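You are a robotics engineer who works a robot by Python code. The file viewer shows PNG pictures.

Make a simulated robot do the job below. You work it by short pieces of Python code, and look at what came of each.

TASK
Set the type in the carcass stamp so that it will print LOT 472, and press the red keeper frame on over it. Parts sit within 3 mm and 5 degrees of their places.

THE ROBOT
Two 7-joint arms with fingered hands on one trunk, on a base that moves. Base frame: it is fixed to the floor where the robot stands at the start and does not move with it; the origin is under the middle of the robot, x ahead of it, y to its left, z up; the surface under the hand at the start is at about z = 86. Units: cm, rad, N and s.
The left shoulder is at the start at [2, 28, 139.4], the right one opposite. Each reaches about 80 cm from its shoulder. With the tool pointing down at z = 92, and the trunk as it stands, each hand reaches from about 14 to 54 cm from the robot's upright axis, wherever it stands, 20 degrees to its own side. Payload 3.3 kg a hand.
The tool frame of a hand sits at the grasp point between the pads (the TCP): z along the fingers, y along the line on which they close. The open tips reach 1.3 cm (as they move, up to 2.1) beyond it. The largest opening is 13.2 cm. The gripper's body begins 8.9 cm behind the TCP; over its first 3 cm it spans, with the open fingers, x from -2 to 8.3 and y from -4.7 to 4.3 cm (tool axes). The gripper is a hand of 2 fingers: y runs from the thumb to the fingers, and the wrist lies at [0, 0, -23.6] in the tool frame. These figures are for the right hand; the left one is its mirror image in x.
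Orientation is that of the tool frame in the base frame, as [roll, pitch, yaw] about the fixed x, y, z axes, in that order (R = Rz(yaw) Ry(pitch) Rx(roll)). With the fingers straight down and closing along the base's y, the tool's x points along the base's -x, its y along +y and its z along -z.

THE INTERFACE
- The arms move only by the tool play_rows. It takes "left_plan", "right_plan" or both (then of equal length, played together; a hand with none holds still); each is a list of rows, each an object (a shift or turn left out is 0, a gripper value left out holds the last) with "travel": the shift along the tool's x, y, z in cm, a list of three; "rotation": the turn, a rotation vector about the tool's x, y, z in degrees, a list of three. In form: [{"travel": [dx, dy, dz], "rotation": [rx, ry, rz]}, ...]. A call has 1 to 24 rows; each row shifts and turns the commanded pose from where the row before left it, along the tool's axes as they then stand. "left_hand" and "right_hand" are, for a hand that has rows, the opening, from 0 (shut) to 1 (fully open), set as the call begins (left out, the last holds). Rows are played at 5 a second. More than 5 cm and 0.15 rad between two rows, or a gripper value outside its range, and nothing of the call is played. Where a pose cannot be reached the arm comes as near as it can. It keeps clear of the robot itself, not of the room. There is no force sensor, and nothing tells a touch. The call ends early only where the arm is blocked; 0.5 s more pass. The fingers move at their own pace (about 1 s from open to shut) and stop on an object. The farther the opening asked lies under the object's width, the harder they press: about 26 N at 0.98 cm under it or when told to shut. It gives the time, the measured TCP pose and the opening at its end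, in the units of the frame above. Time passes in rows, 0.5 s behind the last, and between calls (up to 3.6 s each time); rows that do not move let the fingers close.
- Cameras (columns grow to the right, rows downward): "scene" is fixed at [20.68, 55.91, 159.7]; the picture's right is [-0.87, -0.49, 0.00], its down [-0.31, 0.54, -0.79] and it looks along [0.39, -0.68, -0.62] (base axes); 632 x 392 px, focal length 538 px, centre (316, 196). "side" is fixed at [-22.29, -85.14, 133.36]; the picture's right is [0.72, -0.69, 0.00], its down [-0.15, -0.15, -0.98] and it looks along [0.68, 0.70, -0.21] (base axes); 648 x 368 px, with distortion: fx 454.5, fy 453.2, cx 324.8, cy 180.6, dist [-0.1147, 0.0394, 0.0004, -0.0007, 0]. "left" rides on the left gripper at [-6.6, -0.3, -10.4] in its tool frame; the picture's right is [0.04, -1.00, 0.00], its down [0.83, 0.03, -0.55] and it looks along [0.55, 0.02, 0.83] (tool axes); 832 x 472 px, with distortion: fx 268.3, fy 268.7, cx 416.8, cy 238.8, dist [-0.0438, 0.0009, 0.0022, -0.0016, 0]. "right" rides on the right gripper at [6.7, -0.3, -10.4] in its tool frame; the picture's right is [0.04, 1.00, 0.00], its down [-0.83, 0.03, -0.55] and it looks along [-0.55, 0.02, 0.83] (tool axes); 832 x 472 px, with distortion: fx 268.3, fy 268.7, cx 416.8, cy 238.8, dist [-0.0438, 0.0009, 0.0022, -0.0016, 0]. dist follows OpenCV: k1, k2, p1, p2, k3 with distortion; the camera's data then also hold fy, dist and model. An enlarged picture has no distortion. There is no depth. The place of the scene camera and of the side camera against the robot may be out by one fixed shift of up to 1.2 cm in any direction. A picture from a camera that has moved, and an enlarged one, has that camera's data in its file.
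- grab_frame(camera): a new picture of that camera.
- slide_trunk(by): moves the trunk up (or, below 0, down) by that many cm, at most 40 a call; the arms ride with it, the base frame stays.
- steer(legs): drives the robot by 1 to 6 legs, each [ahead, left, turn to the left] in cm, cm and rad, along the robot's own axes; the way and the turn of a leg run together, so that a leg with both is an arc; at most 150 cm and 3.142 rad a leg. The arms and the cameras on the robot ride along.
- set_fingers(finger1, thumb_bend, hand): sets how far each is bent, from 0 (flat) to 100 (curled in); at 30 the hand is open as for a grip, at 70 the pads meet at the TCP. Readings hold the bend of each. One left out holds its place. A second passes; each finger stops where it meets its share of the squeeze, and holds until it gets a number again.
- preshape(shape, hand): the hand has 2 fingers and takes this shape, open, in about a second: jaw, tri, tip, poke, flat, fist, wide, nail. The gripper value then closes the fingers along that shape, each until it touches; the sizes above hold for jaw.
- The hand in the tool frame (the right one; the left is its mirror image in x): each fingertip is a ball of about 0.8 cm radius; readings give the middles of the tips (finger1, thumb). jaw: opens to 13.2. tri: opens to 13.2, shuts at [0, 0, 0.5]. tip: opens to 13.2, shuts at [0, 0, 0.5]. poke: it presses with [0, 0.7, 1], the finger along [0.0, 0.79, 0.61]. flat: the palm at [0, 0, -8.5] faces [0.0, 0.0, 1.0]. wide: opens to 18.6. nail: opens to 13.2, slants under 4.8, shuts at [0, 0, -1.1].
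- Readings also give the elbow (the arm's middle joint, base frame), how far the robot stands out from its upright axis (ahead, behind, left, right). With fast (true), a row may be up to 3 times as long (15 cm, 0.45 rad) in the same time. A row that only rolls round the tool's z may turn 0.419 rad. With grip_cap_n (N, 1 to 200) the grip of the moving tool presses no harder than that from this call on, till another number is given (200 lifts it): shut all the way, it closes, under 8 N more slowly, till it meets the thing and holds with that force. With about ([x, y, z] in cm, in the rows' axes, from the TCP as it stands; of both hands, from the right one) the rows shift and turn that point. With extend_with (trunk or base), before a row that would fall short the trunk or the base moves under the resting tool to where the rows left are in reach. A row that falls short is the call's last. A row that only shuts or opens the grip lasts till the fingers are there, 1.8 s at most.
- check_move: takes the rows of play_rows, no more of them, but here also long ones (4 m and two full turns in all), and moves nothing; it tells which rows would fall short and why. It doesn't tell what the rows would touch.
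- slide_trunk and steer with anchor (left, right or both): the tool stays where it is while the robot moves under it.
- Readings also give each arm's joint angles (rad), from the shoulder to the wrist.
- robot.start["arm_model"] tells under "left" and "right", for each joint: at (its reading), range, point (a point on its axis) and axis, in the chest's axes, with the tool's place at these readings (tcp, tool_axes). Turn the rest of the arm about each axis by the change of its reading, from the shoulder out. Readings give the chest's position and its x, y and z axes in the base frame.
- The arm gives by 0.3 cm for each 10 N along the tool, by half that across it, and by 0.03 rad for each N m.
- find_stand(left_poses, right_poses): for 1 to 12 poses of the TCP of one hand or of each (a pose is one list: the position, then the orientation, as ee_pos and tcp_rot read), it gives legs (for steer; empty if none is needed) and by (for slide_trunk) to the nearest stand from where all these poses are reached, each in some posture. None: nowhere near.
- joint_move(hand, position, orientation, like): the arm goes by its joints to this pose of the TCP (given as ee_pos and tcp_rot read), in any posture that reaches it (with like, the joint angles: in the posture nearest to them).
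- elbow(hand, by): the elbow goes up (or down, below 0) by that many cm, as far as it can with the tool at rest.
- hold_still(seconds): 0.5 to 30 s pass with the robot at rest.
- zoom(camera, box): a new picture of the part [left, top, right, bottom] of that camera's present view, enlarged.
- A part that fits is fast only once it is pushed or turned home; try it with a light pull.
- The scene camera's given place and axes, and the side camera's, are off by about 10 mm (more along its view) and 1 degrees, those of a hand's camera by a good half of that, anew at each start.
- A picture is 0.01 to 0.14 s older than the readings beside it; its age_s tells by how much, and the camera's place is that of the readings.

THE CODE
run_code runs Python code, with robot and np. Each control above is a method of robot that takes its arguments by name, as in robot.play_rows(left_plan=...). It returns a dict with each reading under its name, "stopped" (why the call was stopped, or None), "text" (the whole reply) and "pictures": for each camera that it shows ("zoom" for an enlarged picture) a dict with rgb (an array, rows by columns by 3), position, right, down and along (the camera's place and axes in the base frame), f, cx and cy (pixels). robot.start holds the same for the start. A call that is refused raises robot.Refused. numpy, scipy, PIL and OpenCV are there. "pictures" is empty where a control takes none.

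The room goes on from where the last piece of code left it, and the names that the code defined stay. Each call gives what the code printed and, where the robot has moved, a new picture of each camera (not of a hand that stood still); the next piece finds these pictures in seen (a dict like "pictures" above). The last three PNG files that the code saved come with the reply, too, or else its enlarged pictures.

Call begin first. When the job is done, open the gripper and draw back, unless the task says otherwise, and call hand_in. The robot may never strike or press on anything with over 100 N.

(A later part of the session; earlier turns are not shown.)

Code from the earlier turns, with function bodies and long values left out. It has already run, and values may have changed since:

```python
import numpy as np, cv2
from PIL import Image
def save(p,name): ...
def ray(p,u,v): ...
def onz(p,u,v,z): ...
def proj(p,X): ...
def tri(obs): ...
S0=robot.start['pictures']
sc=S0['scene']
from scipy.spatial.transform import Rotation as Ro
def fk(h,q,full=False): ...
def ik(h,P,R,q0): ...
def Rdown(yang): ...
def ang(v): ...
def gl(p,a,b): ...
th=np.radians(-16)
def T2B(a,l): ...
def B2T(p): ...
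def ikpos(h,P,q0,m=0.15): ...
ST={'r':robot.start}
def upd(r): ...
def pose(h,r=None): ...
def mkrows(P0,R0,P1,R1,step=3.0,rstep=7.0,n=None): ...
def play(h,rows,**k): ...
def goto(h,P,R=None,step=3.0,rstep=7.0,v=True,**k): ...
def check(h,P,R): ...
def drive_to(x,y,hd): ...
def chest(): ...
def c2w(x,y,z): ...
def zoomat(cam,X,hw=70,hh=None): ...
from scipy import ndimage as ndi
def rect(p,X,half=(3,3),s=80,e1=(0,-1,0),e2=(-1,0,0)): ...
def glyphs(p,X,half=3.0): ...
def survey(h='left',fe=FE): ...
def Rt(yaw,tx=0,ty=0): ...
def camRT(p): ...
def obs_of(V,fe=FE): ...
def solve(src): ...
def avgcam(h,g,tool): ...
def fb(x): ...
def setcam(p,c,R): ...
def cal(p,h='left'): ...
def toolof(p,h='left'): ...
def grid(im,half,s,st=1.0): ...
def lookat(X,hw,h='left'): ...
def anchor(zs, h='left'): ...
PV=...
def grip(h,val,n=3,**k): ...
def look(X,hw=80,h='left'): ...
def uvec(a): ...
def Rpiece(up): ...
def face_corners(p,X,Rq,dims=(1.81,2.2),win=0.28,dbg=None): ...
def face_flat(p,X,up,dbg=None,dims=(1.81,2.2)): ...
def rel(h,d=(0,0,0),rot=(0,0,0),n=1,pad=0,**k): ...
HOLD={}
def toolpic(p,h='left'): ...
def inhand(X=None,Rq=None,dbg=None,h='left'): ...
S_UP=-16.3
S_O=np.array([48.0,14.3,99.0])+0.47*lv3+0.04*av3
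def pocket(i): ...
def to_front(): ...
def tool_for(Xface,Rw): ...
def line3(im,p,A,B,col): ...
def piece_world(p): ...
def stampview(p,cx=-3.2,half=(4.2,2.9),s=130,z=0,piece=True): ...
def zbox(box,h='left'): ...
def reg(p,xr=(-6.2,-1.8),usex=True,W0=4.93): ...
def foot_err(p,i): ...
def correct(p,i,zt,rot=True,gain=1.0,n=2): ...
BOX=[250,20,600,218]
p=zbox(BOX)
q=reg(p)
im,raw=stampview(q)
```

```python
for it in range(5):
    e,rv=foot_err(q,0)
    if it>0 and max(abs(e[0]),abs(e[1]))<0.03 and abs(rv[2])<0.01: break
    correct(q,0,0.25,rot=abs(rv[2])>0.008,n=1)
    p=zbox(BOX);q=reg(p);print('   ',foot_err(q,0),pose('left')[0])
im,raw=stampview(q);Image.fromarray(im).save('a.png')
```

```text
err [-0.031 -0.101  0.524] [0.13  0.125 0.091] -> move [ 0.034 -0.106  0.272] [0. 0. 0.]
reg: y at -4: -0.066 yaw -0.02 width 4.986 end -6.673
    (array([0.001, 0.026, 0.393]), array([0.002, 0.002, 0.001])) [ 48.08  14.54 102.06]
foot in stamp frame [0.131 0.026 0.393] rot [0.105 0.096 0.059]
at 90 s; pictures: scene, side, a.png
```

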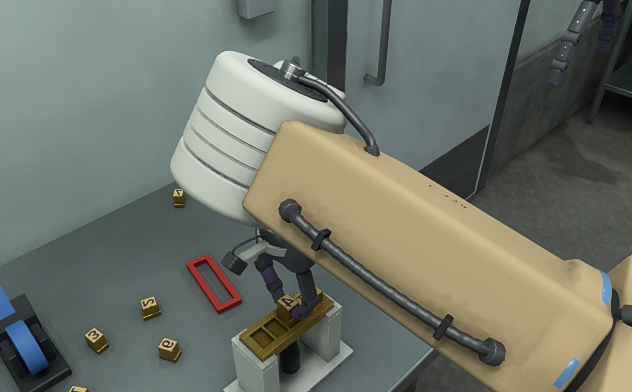

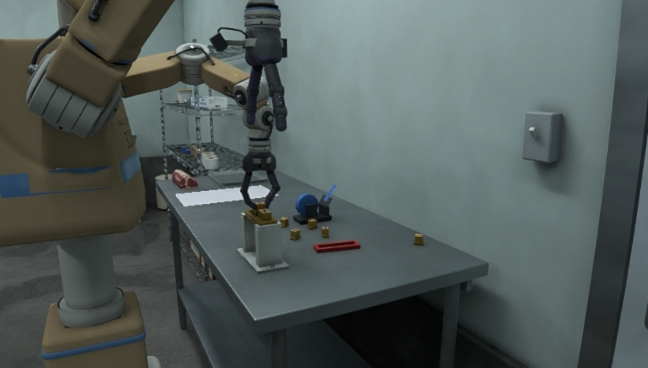

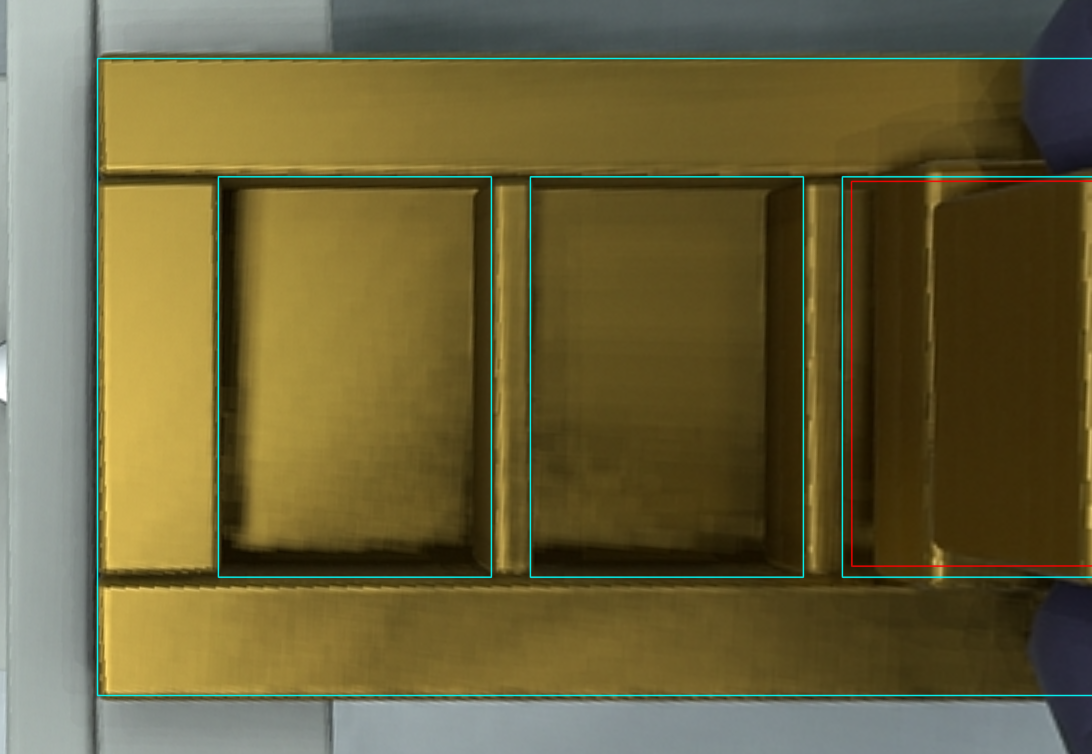

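```python
def down(dz,dx=0,dy=0,n=3,h='left',pad=1):
    R=pose(h)[1];Rs=Rpiece(S_UP);return rel(h,R.T@(Rs@np.array([dx,dy,-dz])),n=n,pad=pad)
down(0.6,0,-0.015)
inhand();p=zbox(BOX);q=reg(p);print('   ',foot_err(q,0),pose('left')[0])
save(zoomat('scene',pocket(0),35),'b.png');save(HOLD['p'],'c.png')
```

```text
in hand: face [-0.068  0.008 -0.348] rot [ 1.073  0.64  -0.007] foot [-0.034 -0.048  2.652] res 0.07
reg: y at -4: -0.022 yaw -0.00 width 4.919 end -6.657
    (array([ 0.037,  0.05 , -0.289]), array([ 0.002, -0.004,  0.002])) [ 48.19  14.43 101.32]
at 91 s; pictures: scene, left, side, b.png, c.png
```

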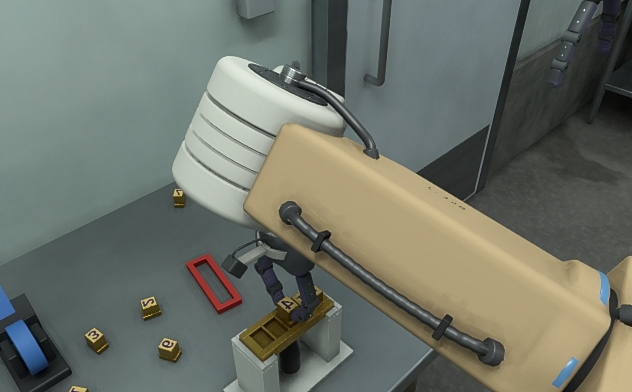

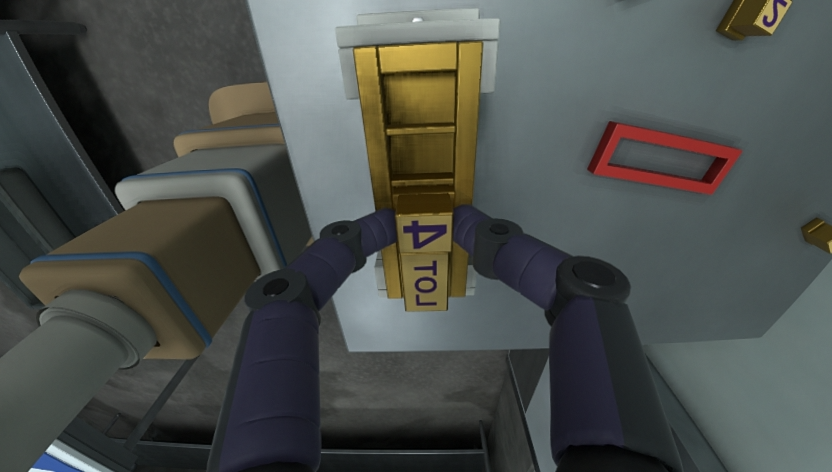

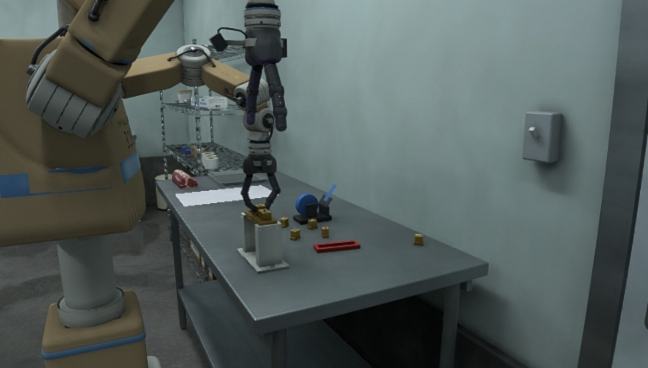

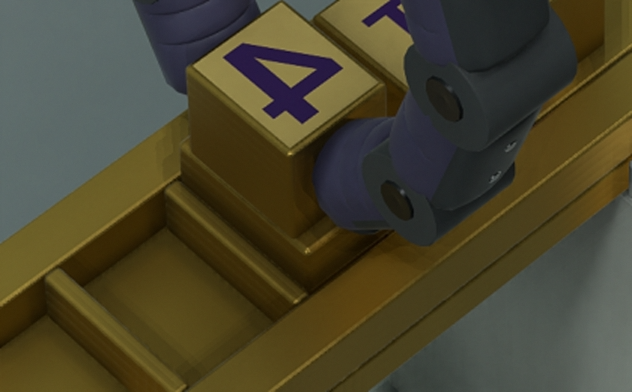

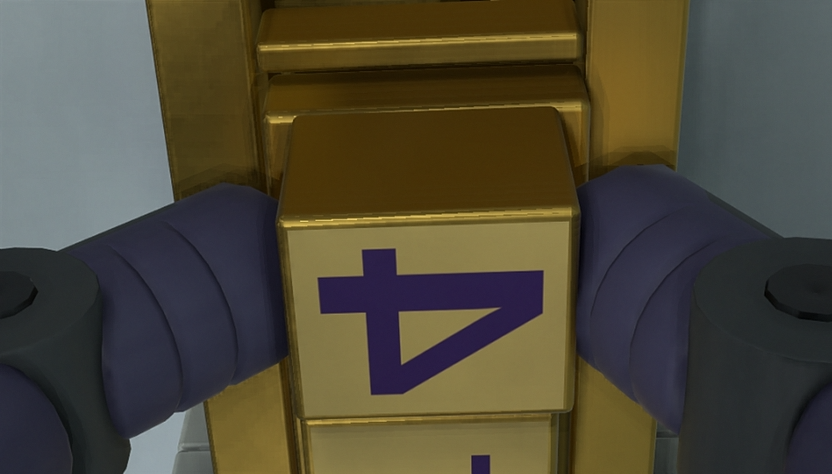

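```python
down(0.4,-0.03,-0.04)
inhand();p=zbox(BOX);q=reg(p);print('   ',foot_err(q,0),pose('left')[0])
down(0.35)
inhand();p=zbox(BOX);q=reg(p);print('   ',foot_err(q,0),pose('left')[0])
save(zoomat('scene',pocket(0),35),'b.png');save(HOLD['p'],'c.png')
```

```text
in hand: face [-0.065  0.001 -0.347] rot [0.782 0.043 0.014] foot [-0.063 -0.04   2.653] res 0.12
reg: y at -4: 0.059 yaw 0.04 width 4.930 end -6.632
    (array([ 0.034,  0.037, -0.649]), array([-0.004,  0.006,  0.001])) [ 48.2   14.47 100.96]
in hand: face [-0.072  0.014 -0.357] rot [0.709 0.519 0.152] foot [-0.044 -0.024  2.643] res 0.22
reg: y at -4: -0.090 yaw 0.04 width 4.947 end -6.590
    (array([ 0.039,  0.027, -0.967]), array([-0.006, -0.002, -0.001])) [ 48.02  14.44 100.67]
at 93 s; pictures: scene, left, side, b.png, c.png
```

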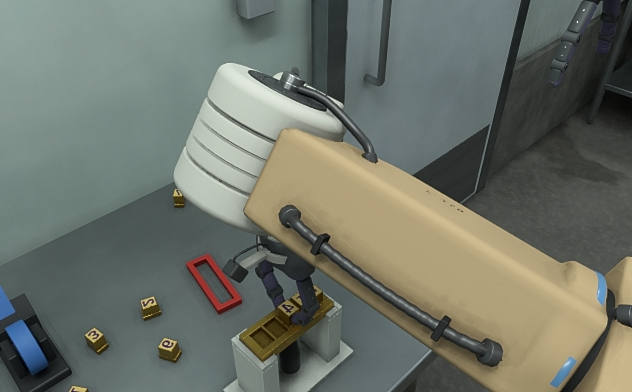

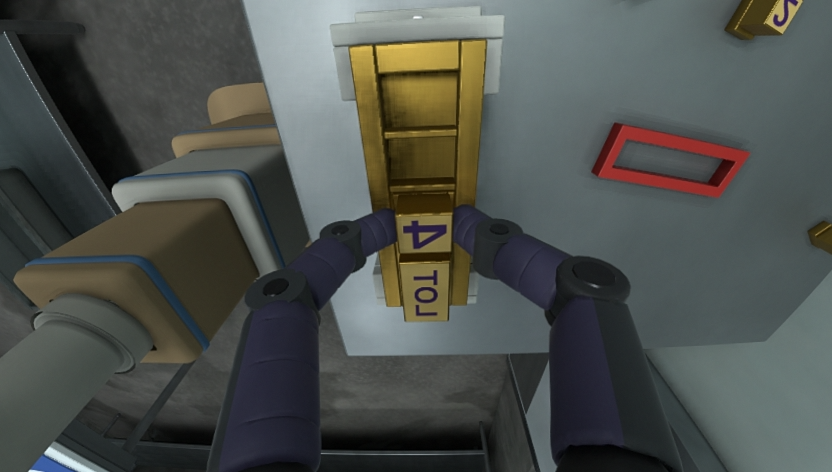

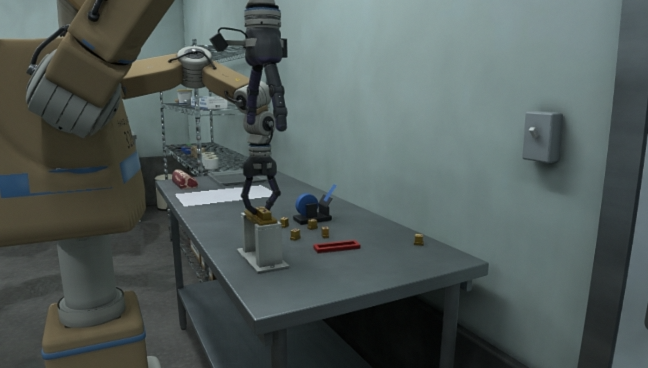

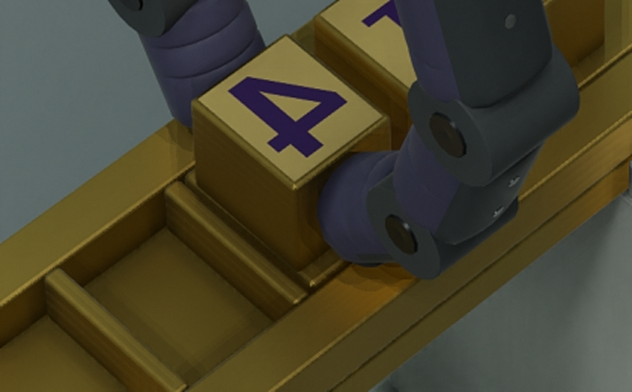

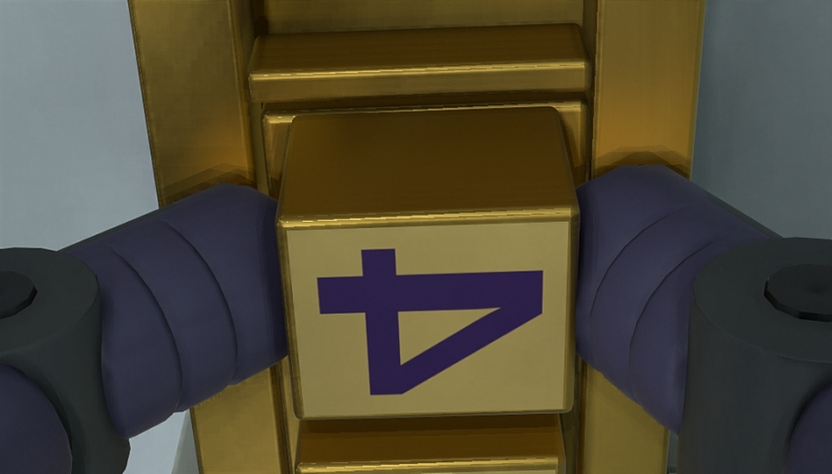

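```python
down(0.1,n=1)
inhand();p=zbox(BOX);q=reg(p);print('   ',foot_err(q,0),pose('left')[0])
grip('left',0.22,n=4);grip('left',0.36,n=3)
down(-5,n=4)
p=look(pocket(0)+[0,0,1],130);save(p,'a.png')
p=look(pocket(0)+[0,0,2],70);c,u=face_flat(p,pocket(0)+[0,0,2],S_UP);print((c-pocket(0))@Rpiece(S_UP))
save(zoomat('scene',S_O,60),'b.png')
```

```text
in hand: face [-0.064  0.015 -0.351] rot [0.854 0.819 0.081] foot [-0.021 -0.03   2.649] res 0.07
reg: y at -4: -0.089 yaw 0.05 width 4.946 end -6.589
    (array([ 0.051,  0.038, -0.976]), array([-0.003, -0.008, -0.   ])) [ 48.03  14.45 100.67]
gap 2.92 [[-0.02, 2.16, 0.47], [-0.05, -2.27, 0.35]] [61.0, 61.0]
gap 4.78 [[0.05, 3.22, 0.46], [0.01, -3.14, 0.34]] [55.0, 55.0]
face centre [ 48.213  14.612 101.   ] up -16.36 -16.46 dims 1.807 2.202
[-0.019  0.079  2.   ]
at 97 s; pictures: scene, left, side, a.png, b.png
```

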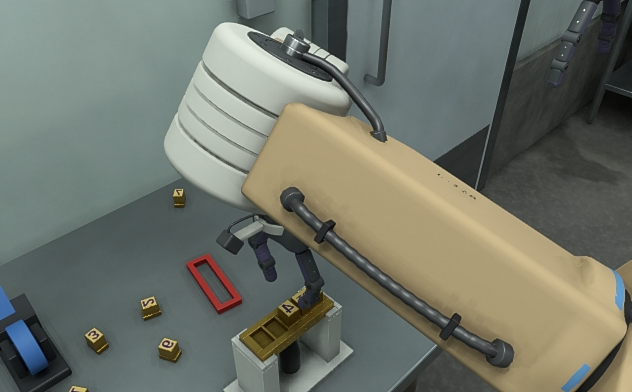

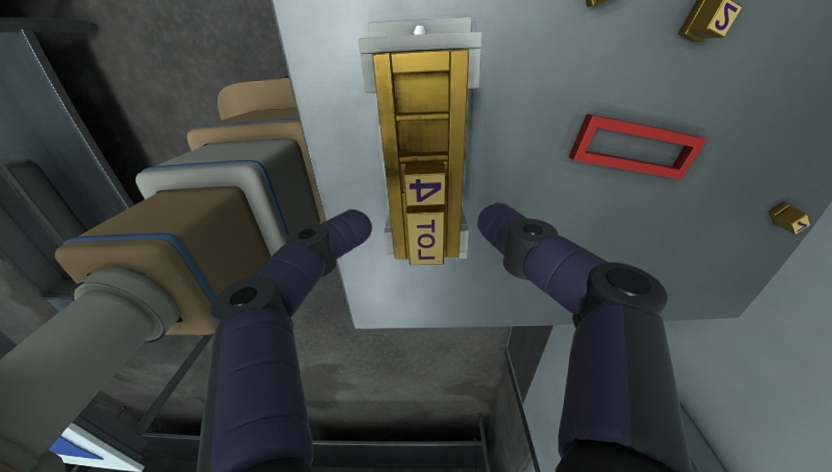

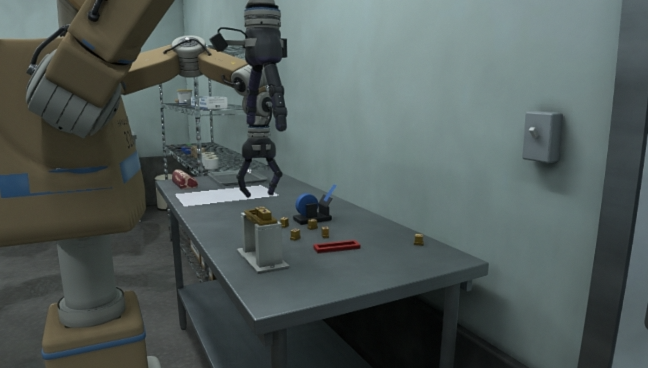

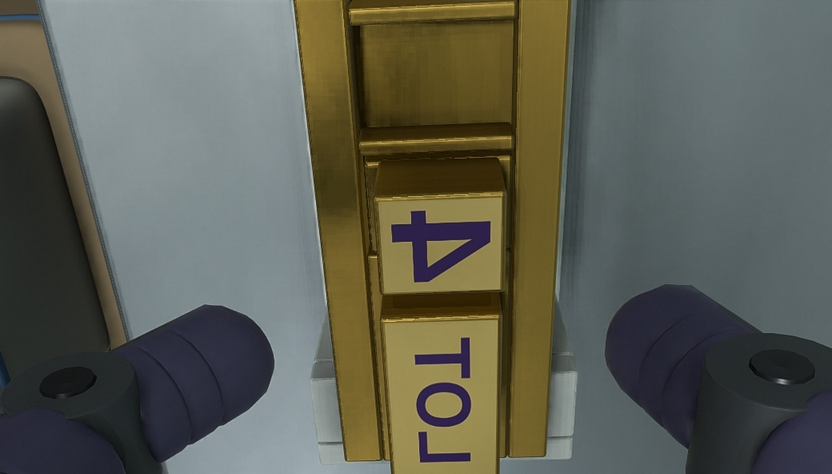

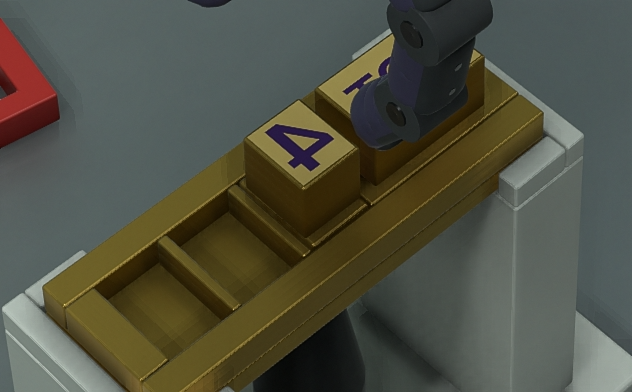

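```python
goto('left',c2w(34,42,112),Rt(150))
drive_to(*T2B(-31.5,-32),th);drive_to(*T2B(0,-32),th)
g=robot.grab_frame(camera='left')['pictures']['left'];g['tool']=pose('left');GL=cal(g)
GR=robot.grab_frame(camera='right')['pictures']['right']
X,e=tri([(sc,242,18),(S0['side'],524,157)]);print('box',X,B2T(X),e)
X,e=tri([(sc,275,10),(S0['side'],551,162)]);print('box',X,B2T(X),e)
for n in ['left','right']: print(n,B2T(np.array(ST['r'][n+'_elbow'])),B2T(pose(n)[0]))
```

```text
left at [ 44.65  38.04 111.83] err [-0.168 -0.022 -0.17 ] rot err [-0.053 -0.207  0.366] gap 4.78 q [ 2.403  0.997 -2.351  1.939 -1.375  0.363 -0.991]
base [-12.53, -34.99, -0.289] [-31.8   -32.515]
base [18.11, -43.17, -0.283] [ -0.092 -31.932]
box [ 93.916 -39.374 115.927] [71.731 -7.388] [0.8996904256309033, 0.8996904256308654]
box [ 90.446 -47.509 115.976] [ 70.638 -16.165] [0.8000486277257701, 0.800048627725743]
left [15.219 19.594] [33.741 10.143]
right [ 17.296 -71.128] [ 30.319 -53.672]
at 105 s; pictures: scene, right, left, side
```

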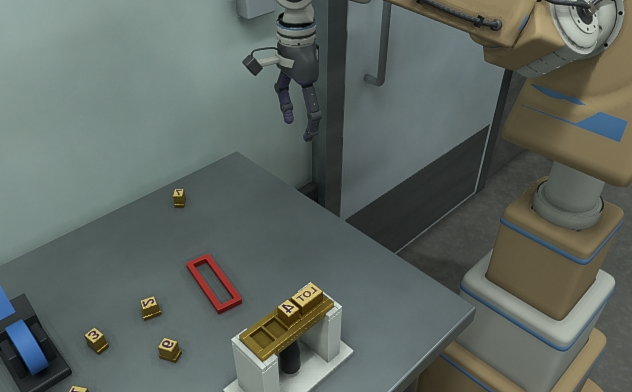

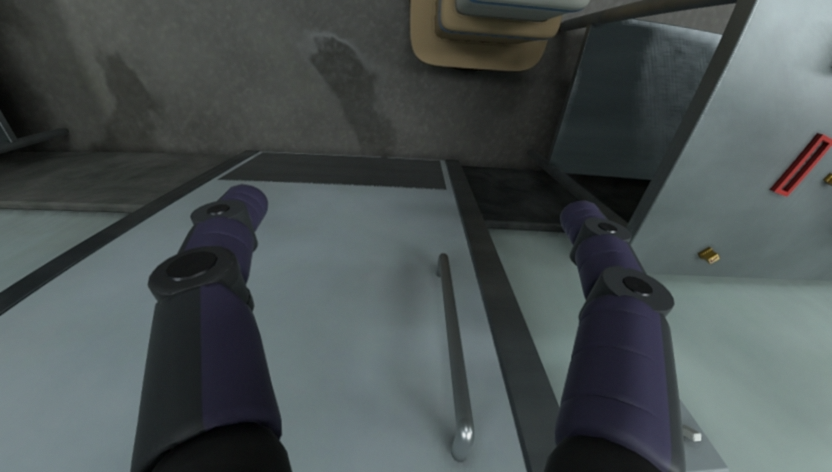

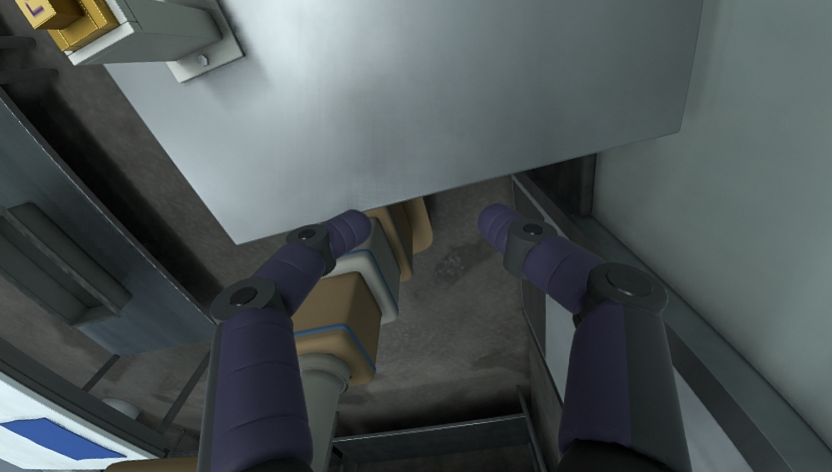

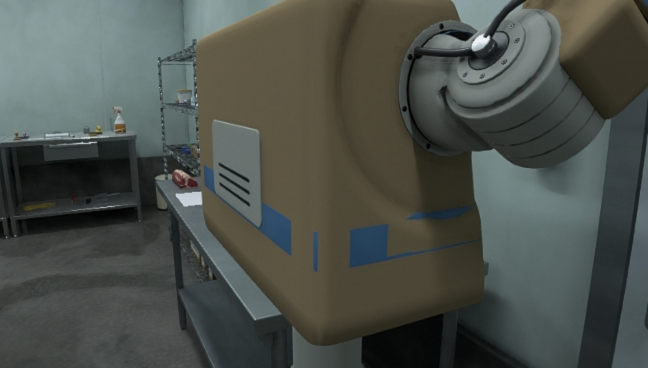

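```python
X,e=tri([(sc,383,82),(GR,444,258)]);print('handle',X,B2T(X),e)
X,e=tri([(sc,366,77),(GR,441,272)]);print('handle mount',X,B2T(X),e)
for uv in [(262,152),(440,160),(460,165),(540,170)]: X=onz(GR,*uv,0);print('floor line',B2T(X))
for uv in [(236,244),(679,130),(704,0)]: X=onz(GL,*uv,86);print('table',B2T(X))
for uv in [(512,175),(583,165)]: X=onz(GL,*uv,0);print('floor',B2T(X))
X7=np.array([90.25,-8.86,89.0]);print(B2T(X7))
```

```text
handle [ 72.367 -73.712  91.354] [ 60.481 -46.336] [0.7066704611828594, 0.7066704611828746]
handle mount [ 77.884 -75.269  90.369] [ 66.215 -46.312] [1.3348312570385232, 1.3348312570385439]
floor line [  64.322 -132.749]
floor line [ 65.604 -40.412]
floor line [ 67.804 -29.667]
floor line [68.436 13.657]
table [-0.01   0.736]
table [66.965  0.328]
table [67.296 14.588]
floor [ 66.97  -39.234]
floor [100.332 -43.292]
[59.796 20.933]
at 105 s; pictures: none, as the robot has not moved
```

```python
drive_to(*T2B(17,-31.5),th)
upd(robot.slide_trunk(by=-8))
print(pose('left')[0],pose('right')[0],ST['r']['stands out'])
print(check('left',X7+[0,0,5],Rt(123)));print(check('left',X7+[0,0,-.3],Rt(123)))
```

```text
base [34.31, -46.85, -0.284] [ 16.495 -31.004]
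[ 78.74 -16.56 103.99] [ 57.62 -76.73 120.05] [41.0, 28.2, 59.5, 45.5]
every row is in reach
left fingertips at the last pose, as now bent (base frame): [[88.6, -6.3, 93.4], [92.1, -11.7, 93.5]]
every row is in reach
left fingertips at the last pose, as now bent (base frame): [[88.6, -6.3, 88.1], [92.1, -11.7, 88.2]]
at 109 s; pictures: scene, right, left, side
```

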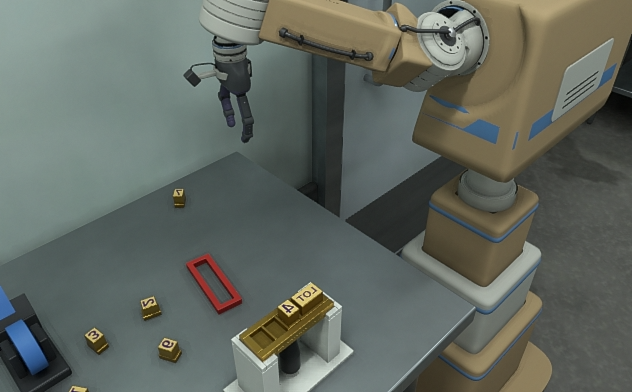

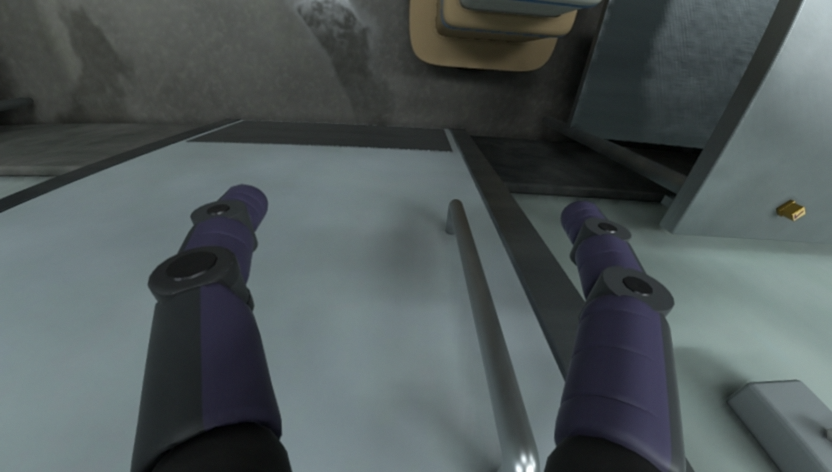

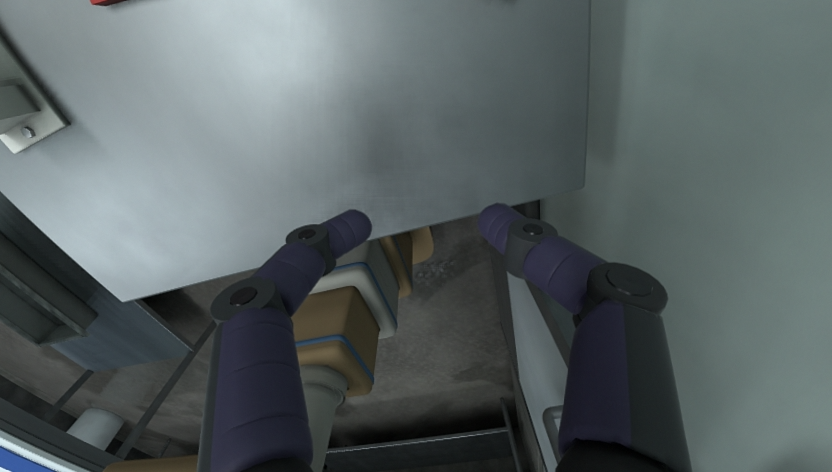

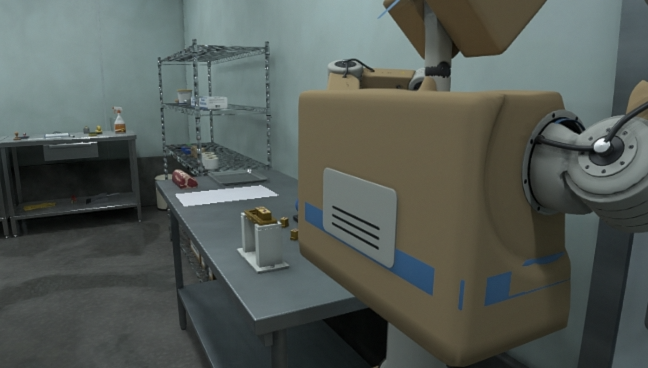

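```python
def approach(X,up):
    goto('left',X+[0,0,4.5],Rt(up+180),step=2)
    p=look(X,70);c,u=face_flat(p,X,up,'a.png');c,u=face_flat(p,c,u,'a.png')
    goto('left',c+[0,0,2.0],Rt(u+180),step=1.5)
    p=look(c,70);c,u=face_flat(p,c,u)
    goto('left',c+[0,0,-0.25],Rt(u+180),step=1)
    HOLD.clear();p=inhand();p=inhand();save(p,'b.png');return c,u
c7,u7=approach(X7,-57)
```

```text
left at [90.33 -8.85 93.45] err [ 0.08  0.01 -0.05] rot err [-0.252 -0.096  0.151] gap 4.81 q [ 1.848  0.862 -2.243  1.051 -1.23   0.377 -2.08 ]
face centre [90.07  -8.863 89.   ] up -57.68 -58.52 dims 1.826 2.223
face centre [90.07  -8.863 89.   ] up -57.64 -58.51 dims 1.826 2.221
left at [90.23 -9.08 90.95] err [ 0.16  -0.217 -0.05 ] rot err [-0.326  0.135 -0.093] gap 4.81 q [ 1.78   0.857 -2.238  1.042 -1.171  0.37  -2.084]
face centre [90.13  -8.913 89.   ] up -57.82 -58.37 dims 1.828 2.244
left at [90.08 -8.77 88.73] err [-0.05   0.143 -0.02 ] rot err [ 0.369  0.23  -0.076] gap 4.81 q [ 1.723  0.853 -2.234  1.033 -1.124  0.349 -2.07 ]
in hand: face [-0.137 -0.074 -0.383] rot [-1.03  -0.086  0.384] foot [-0.141 -0.02   2.616] res 1.72
in hand: face [-0.135 -0.074 -0.38 ] rot [-1.079 -0.034  0.427] foot [-0.137 -0.018  2.62 ] res 1.69
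at 114 s; pictures: scene, left, side, a.png, b.png
```

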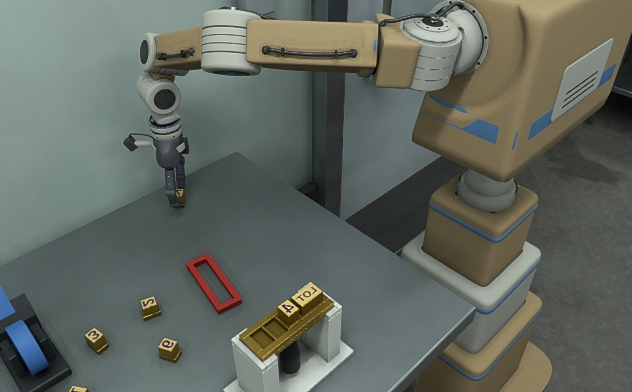

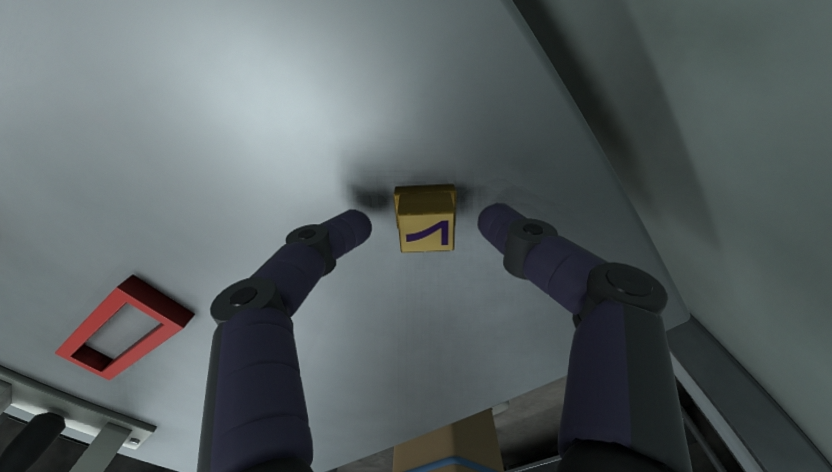

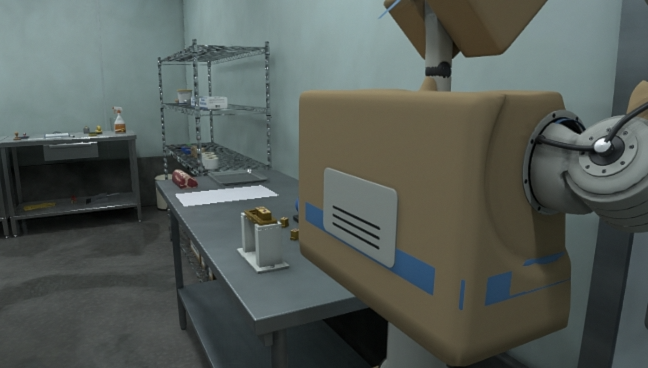

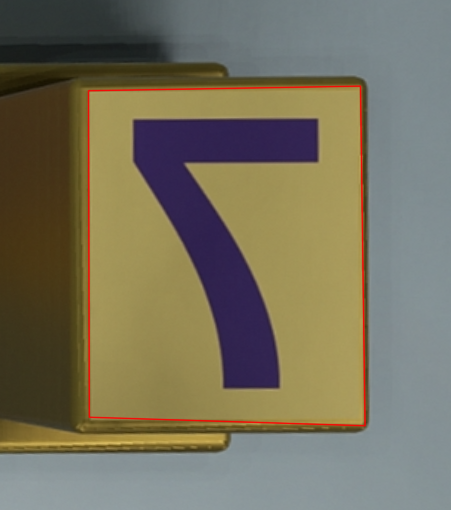

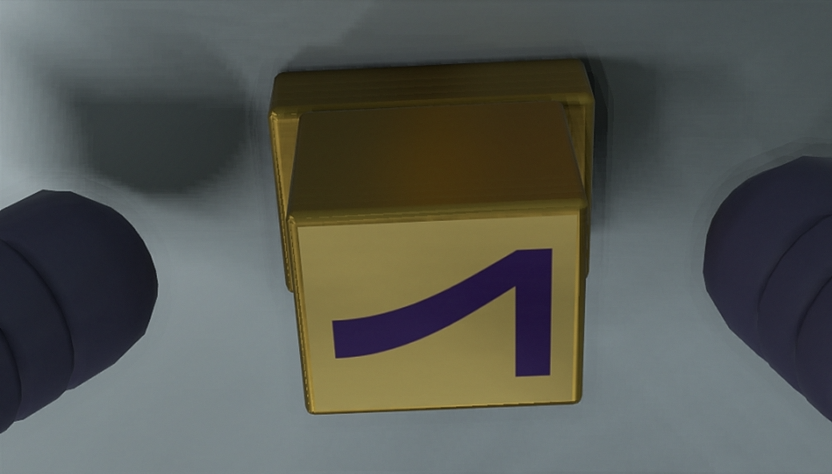

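```python
rel('left',(-0.06,-0.02,0.0),(0,0,-0.6),pad=1)
grip('left',0.25);grip('left',0.0,n=6,grip_cap_n=20)
rel('left',(0,0,-3.5),n=4)
p2=inhand();save(p2,'a.png')
goto('left',c2w(35,46,98),Rt(135))
upd(robot.slide_trunk(by=8))
goto('left',c2w(35,42,111),Rt(150))
p2=inhand(dbg='b.png')
```

```text
gap 3.2 [[-0.04, 2.41, 0.55], [0.06, -2.49, 0.44]] [60.0, 61.0]
gap 1.96 [[0.01, 1.67, 0.49], [-0.01, -1.7, 0.38]] [65.0, 64.0]
in hand: face [-0.08   0.023 -0.372] rot [-0.894  0.136  0.882] foot [-0.073  0.07   2.628] res 2.18
left at [ 80.71 -12.54  98.02] err [-0.001  0.196  0.02 ] rot err [ 0.429 -0.138  0.069] gap 1.96 q [ 2.122  1.122 -2.183  1.794 -1.405  0.183 -1.452]
left at [ 79.41 -16.53 111.18] err [-0.177  0.045  0.18 ] rot err [ 0.039 -0.392  0.137] gap 1.95 q [ 2.239  1.042 -2.14   1.899 -1.482  0.297 -1.028]
in hand: face [ 0.014  0.022 -0.224] rot [0.148 0.467 0.236] foot [0.038 0.014 2.776] res 0.18
at 122 s; pictures: scene, right, left, side, a.png, b.png
```

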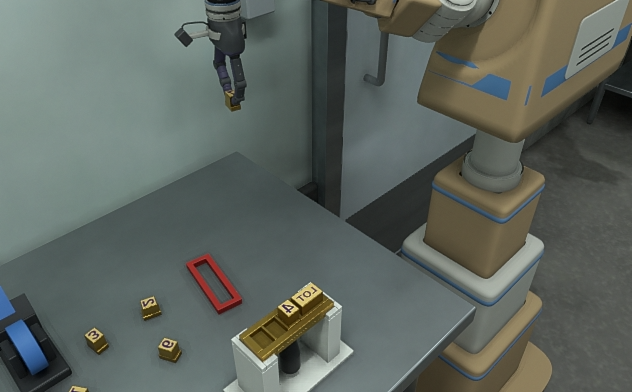

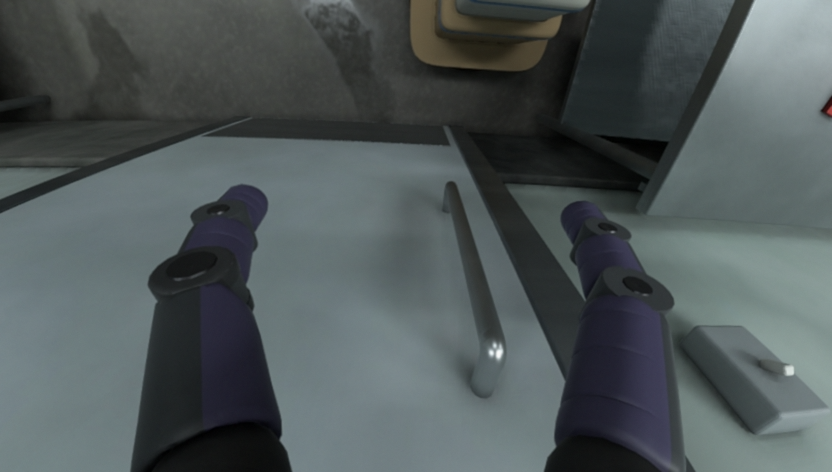

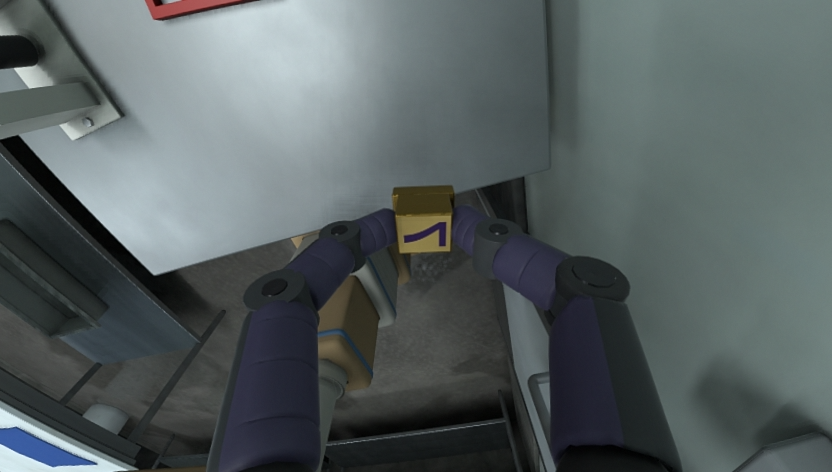

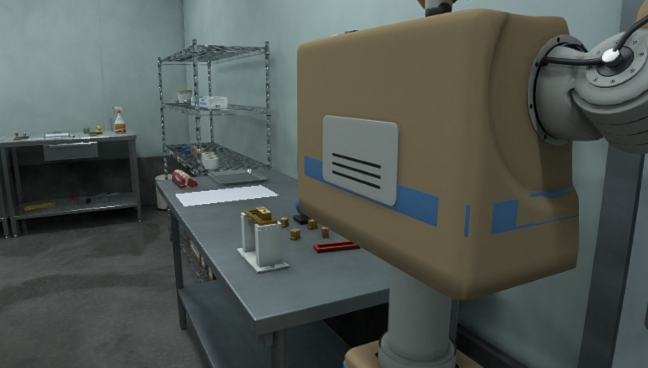

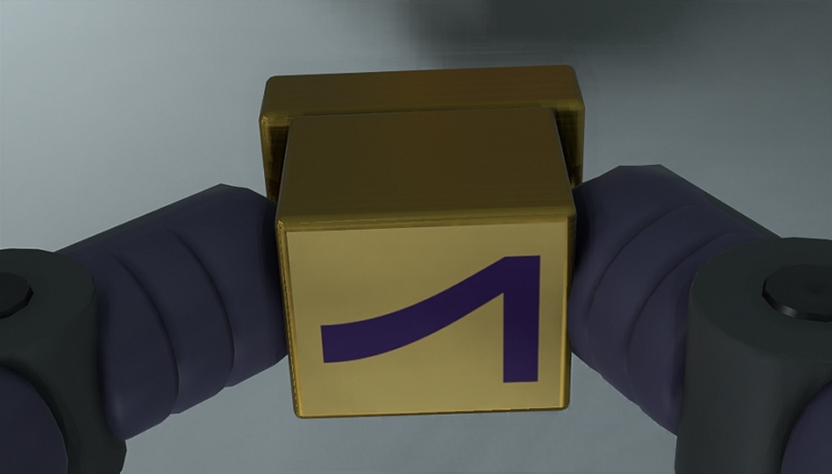

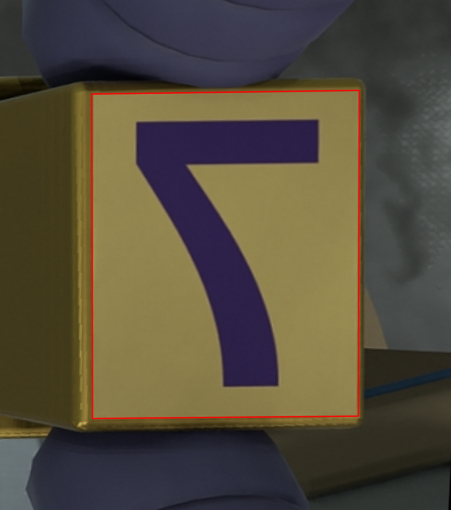

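```python
drive_to(*T2B(-31.5,-32),th);drive_to(*T2B(-31.5,14),th)
inhand()
goto('left',*tool_for(pocket(1)+[0,0,11],Rpiece(S_UP)))
goto('left',*tool_for(pocket(1)+[0,0,5.6],Rpiece(S_UP)),step=1.5)
inhand();p=zbox(BOX);q=reg(p,xr=(-6.3,-3.8));im,raw=stampview(q);Image.fromarray(im).save('a.png');print(foot_err(q,1))
```

```text
base [-12.25, -35.02, -0.279] [-31.522 -32.466]
base [0.42, 9.22, -0.28] [-31.537  13.552]
in hand: face [ 0.032  0.011 -0.194] rot [-0.303  0.579  0.308] foot [0.062 0.027 2.806] res 0.46
left at [ 48.89  16.95 109.84] err [0.064 0.001 0.033] rot err [ 0.188  0.049 -0.005] gap 1.95 q [ 2.025  0.291 -2.077  1.477 -1.253  0.45  -0.424]
left at [ 48.89  16.95 104.32] err [ 0.064  0.001 -0.087] rot err [-0.19  -0.022  0.107] gap 1.95 q [ 1.901  0.304 -2.098  1.48  -1.175  0.335 -0.408]
in hand: face [-0.003  0.002 -0.223] rot [-0.059  0.33   0.203] foot [0.015 0.005 2.777] res 0.23
reg: y at -4: -0.031 yaw 0.14 width 4.951 end -6.825
foot in stamp frame [-2.205  0.123  2.54 ] rot [ 0.321  0.037 -0.027]
(array([0.065, 0.123, 2.54 ]), array([ 0.006,  0.001, -0.   ]))
at 133 s; pictures: scene, right, left, side, a.png
```

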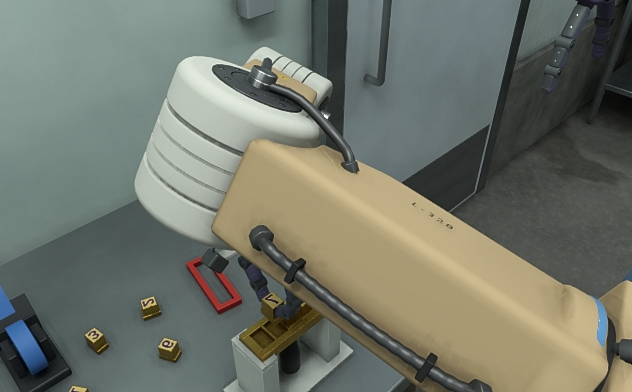

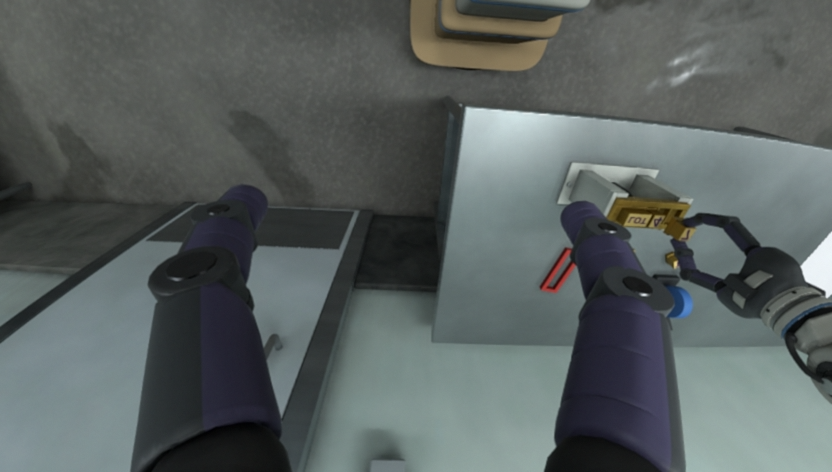

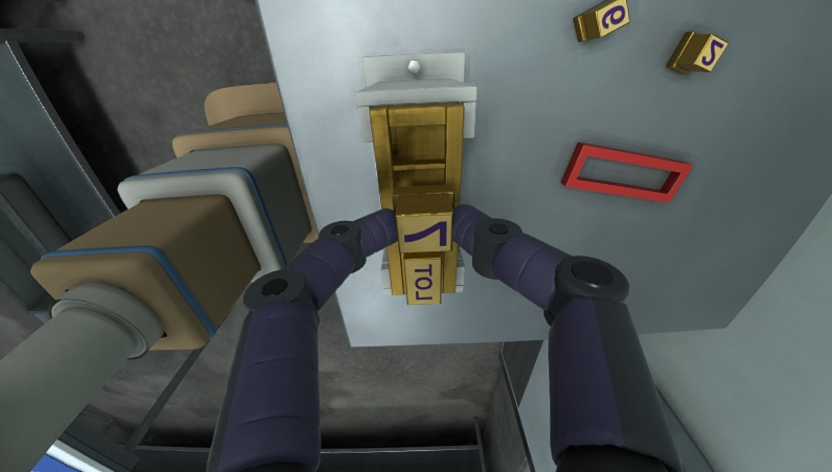

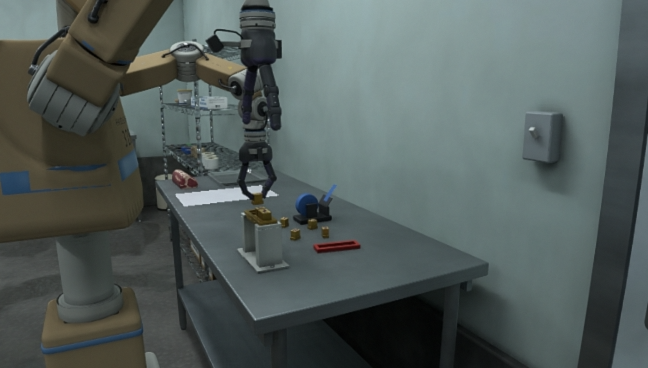

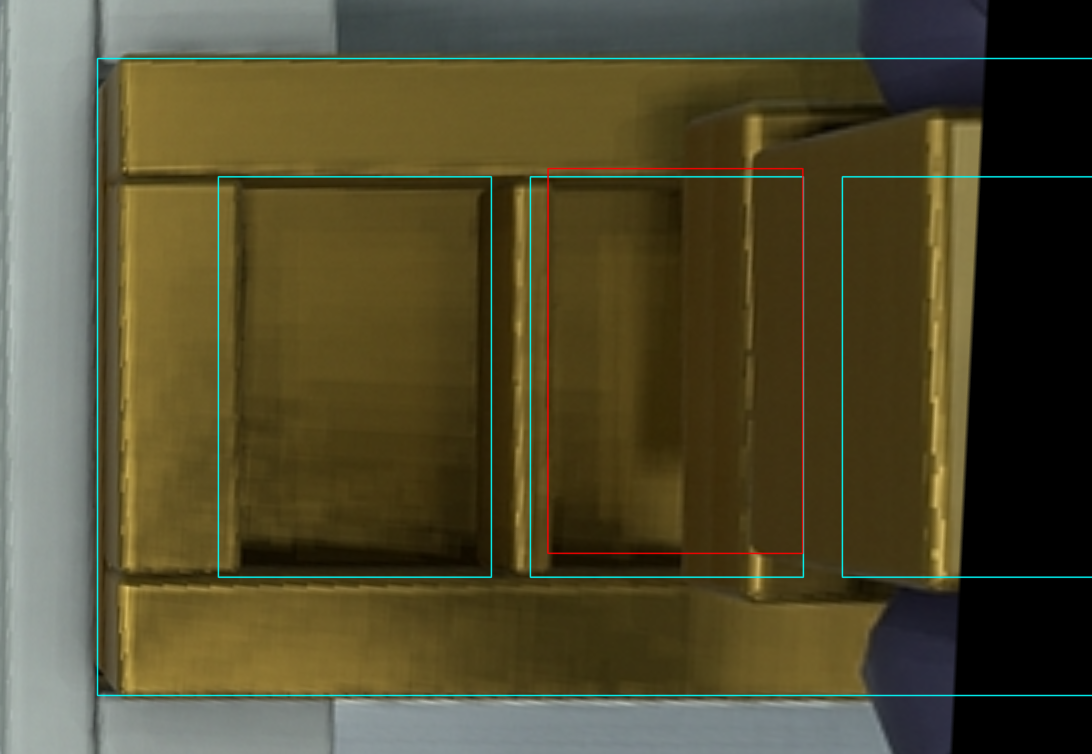

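```python
def reg2(p,xr):
    q=reg(p,xr=xr,usex=False);Rs=Rpiece(S_UP);s=130;cx=-6.5;half=(0.5,2.2)
    im,_=rect(q,S_O+Rs[:,0]*cx,half,s,Rs[:,0],-Rs[:,1]);f=im.astype(float)
    pr=ndi.gaussian_filter1d((f[...,0]-f[...,2]).mean(0),1.5,order=1);k=np.argmax(pr[5:-5])+5
    k=k+0.5*(pr[k-1]-pr[k+1])/(pr[k-1]-2*pr[k]+pr[k+1])
    xe=(k+.5)/s-half[0]+cx;print('   top edge at %.3f'%xe)
    return setcam(q,q['position']+Rs[:,0]*(-6.63-xe),camRT(q)[1])
BOX=[250,50,600,248]
XR=(-6.3,-3.8)
def meas(i,hand=True):
    if hand: inhand()
    p=zbox(BOX);q=reg2(p,XR);e,rv=foot_err(q,i);print('  => foot err',e,np.degrees(rv));return q
q=meas(1,False);correct(q,1,0.6,n=3)
q=meas(1)
for it in range(5):
    e,rv=foot_err(q,1)
    if it>0 and max(abs(e[0]),abs(e[1]))<0.03 and abs(rv[2])<0.01: break
    correct(q,1,0.3,rot=abs(rv[2])>0.008,n=1)
    q=meas(1,False)
im,raw=stampview(q);Image.fromarray(im).save('a.png');save(HOLD['p'],'b.png')
```

```text
reg: y at -4: -0.029 yaw 0.14 width 4.951 end -6.785
   top edge at -6.633
  => foot err [-0.09  0.12  2.54] [ 0.321  0.037 -0.029]
err [-0.09  0.12  2.54] [ 0.321  0.037 -0.029] -> move [0.1   0.118 1.939] [-0.321  0.036 -0.028]
in hand: face [-0.001  0.002 -0.221] rot [0.066 0.196 0.141] foot [ 0.009 -0.002  2.779] res 0.06
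reg: y at -4: 0.050 yaw 0.13 width 4.915 end -6.807
   top edge at -6.661
  => foot err [ 0.049 -0.05   0.58 ] [0.425 0.17  0.08 ]
err [ 0.049 -0.05   0.58 ] [0.425 0.17  0.08 ] -> move [-0.047 -0.048  0.28 ] [0. 0. 0.]
reg: y at -4: -0.037 yaw 0.17 width 4.941 end -6.761
   top edge at -6.597
  => foot err [-0.01   0.029  0.311] [0.431 0.217 0.087]
foot in stamp frame [-2.28   0.029  0.311] rot [0.431 0.217 0.087]
at 134 s; pictures: scene, left, side, a.png, b.png
```

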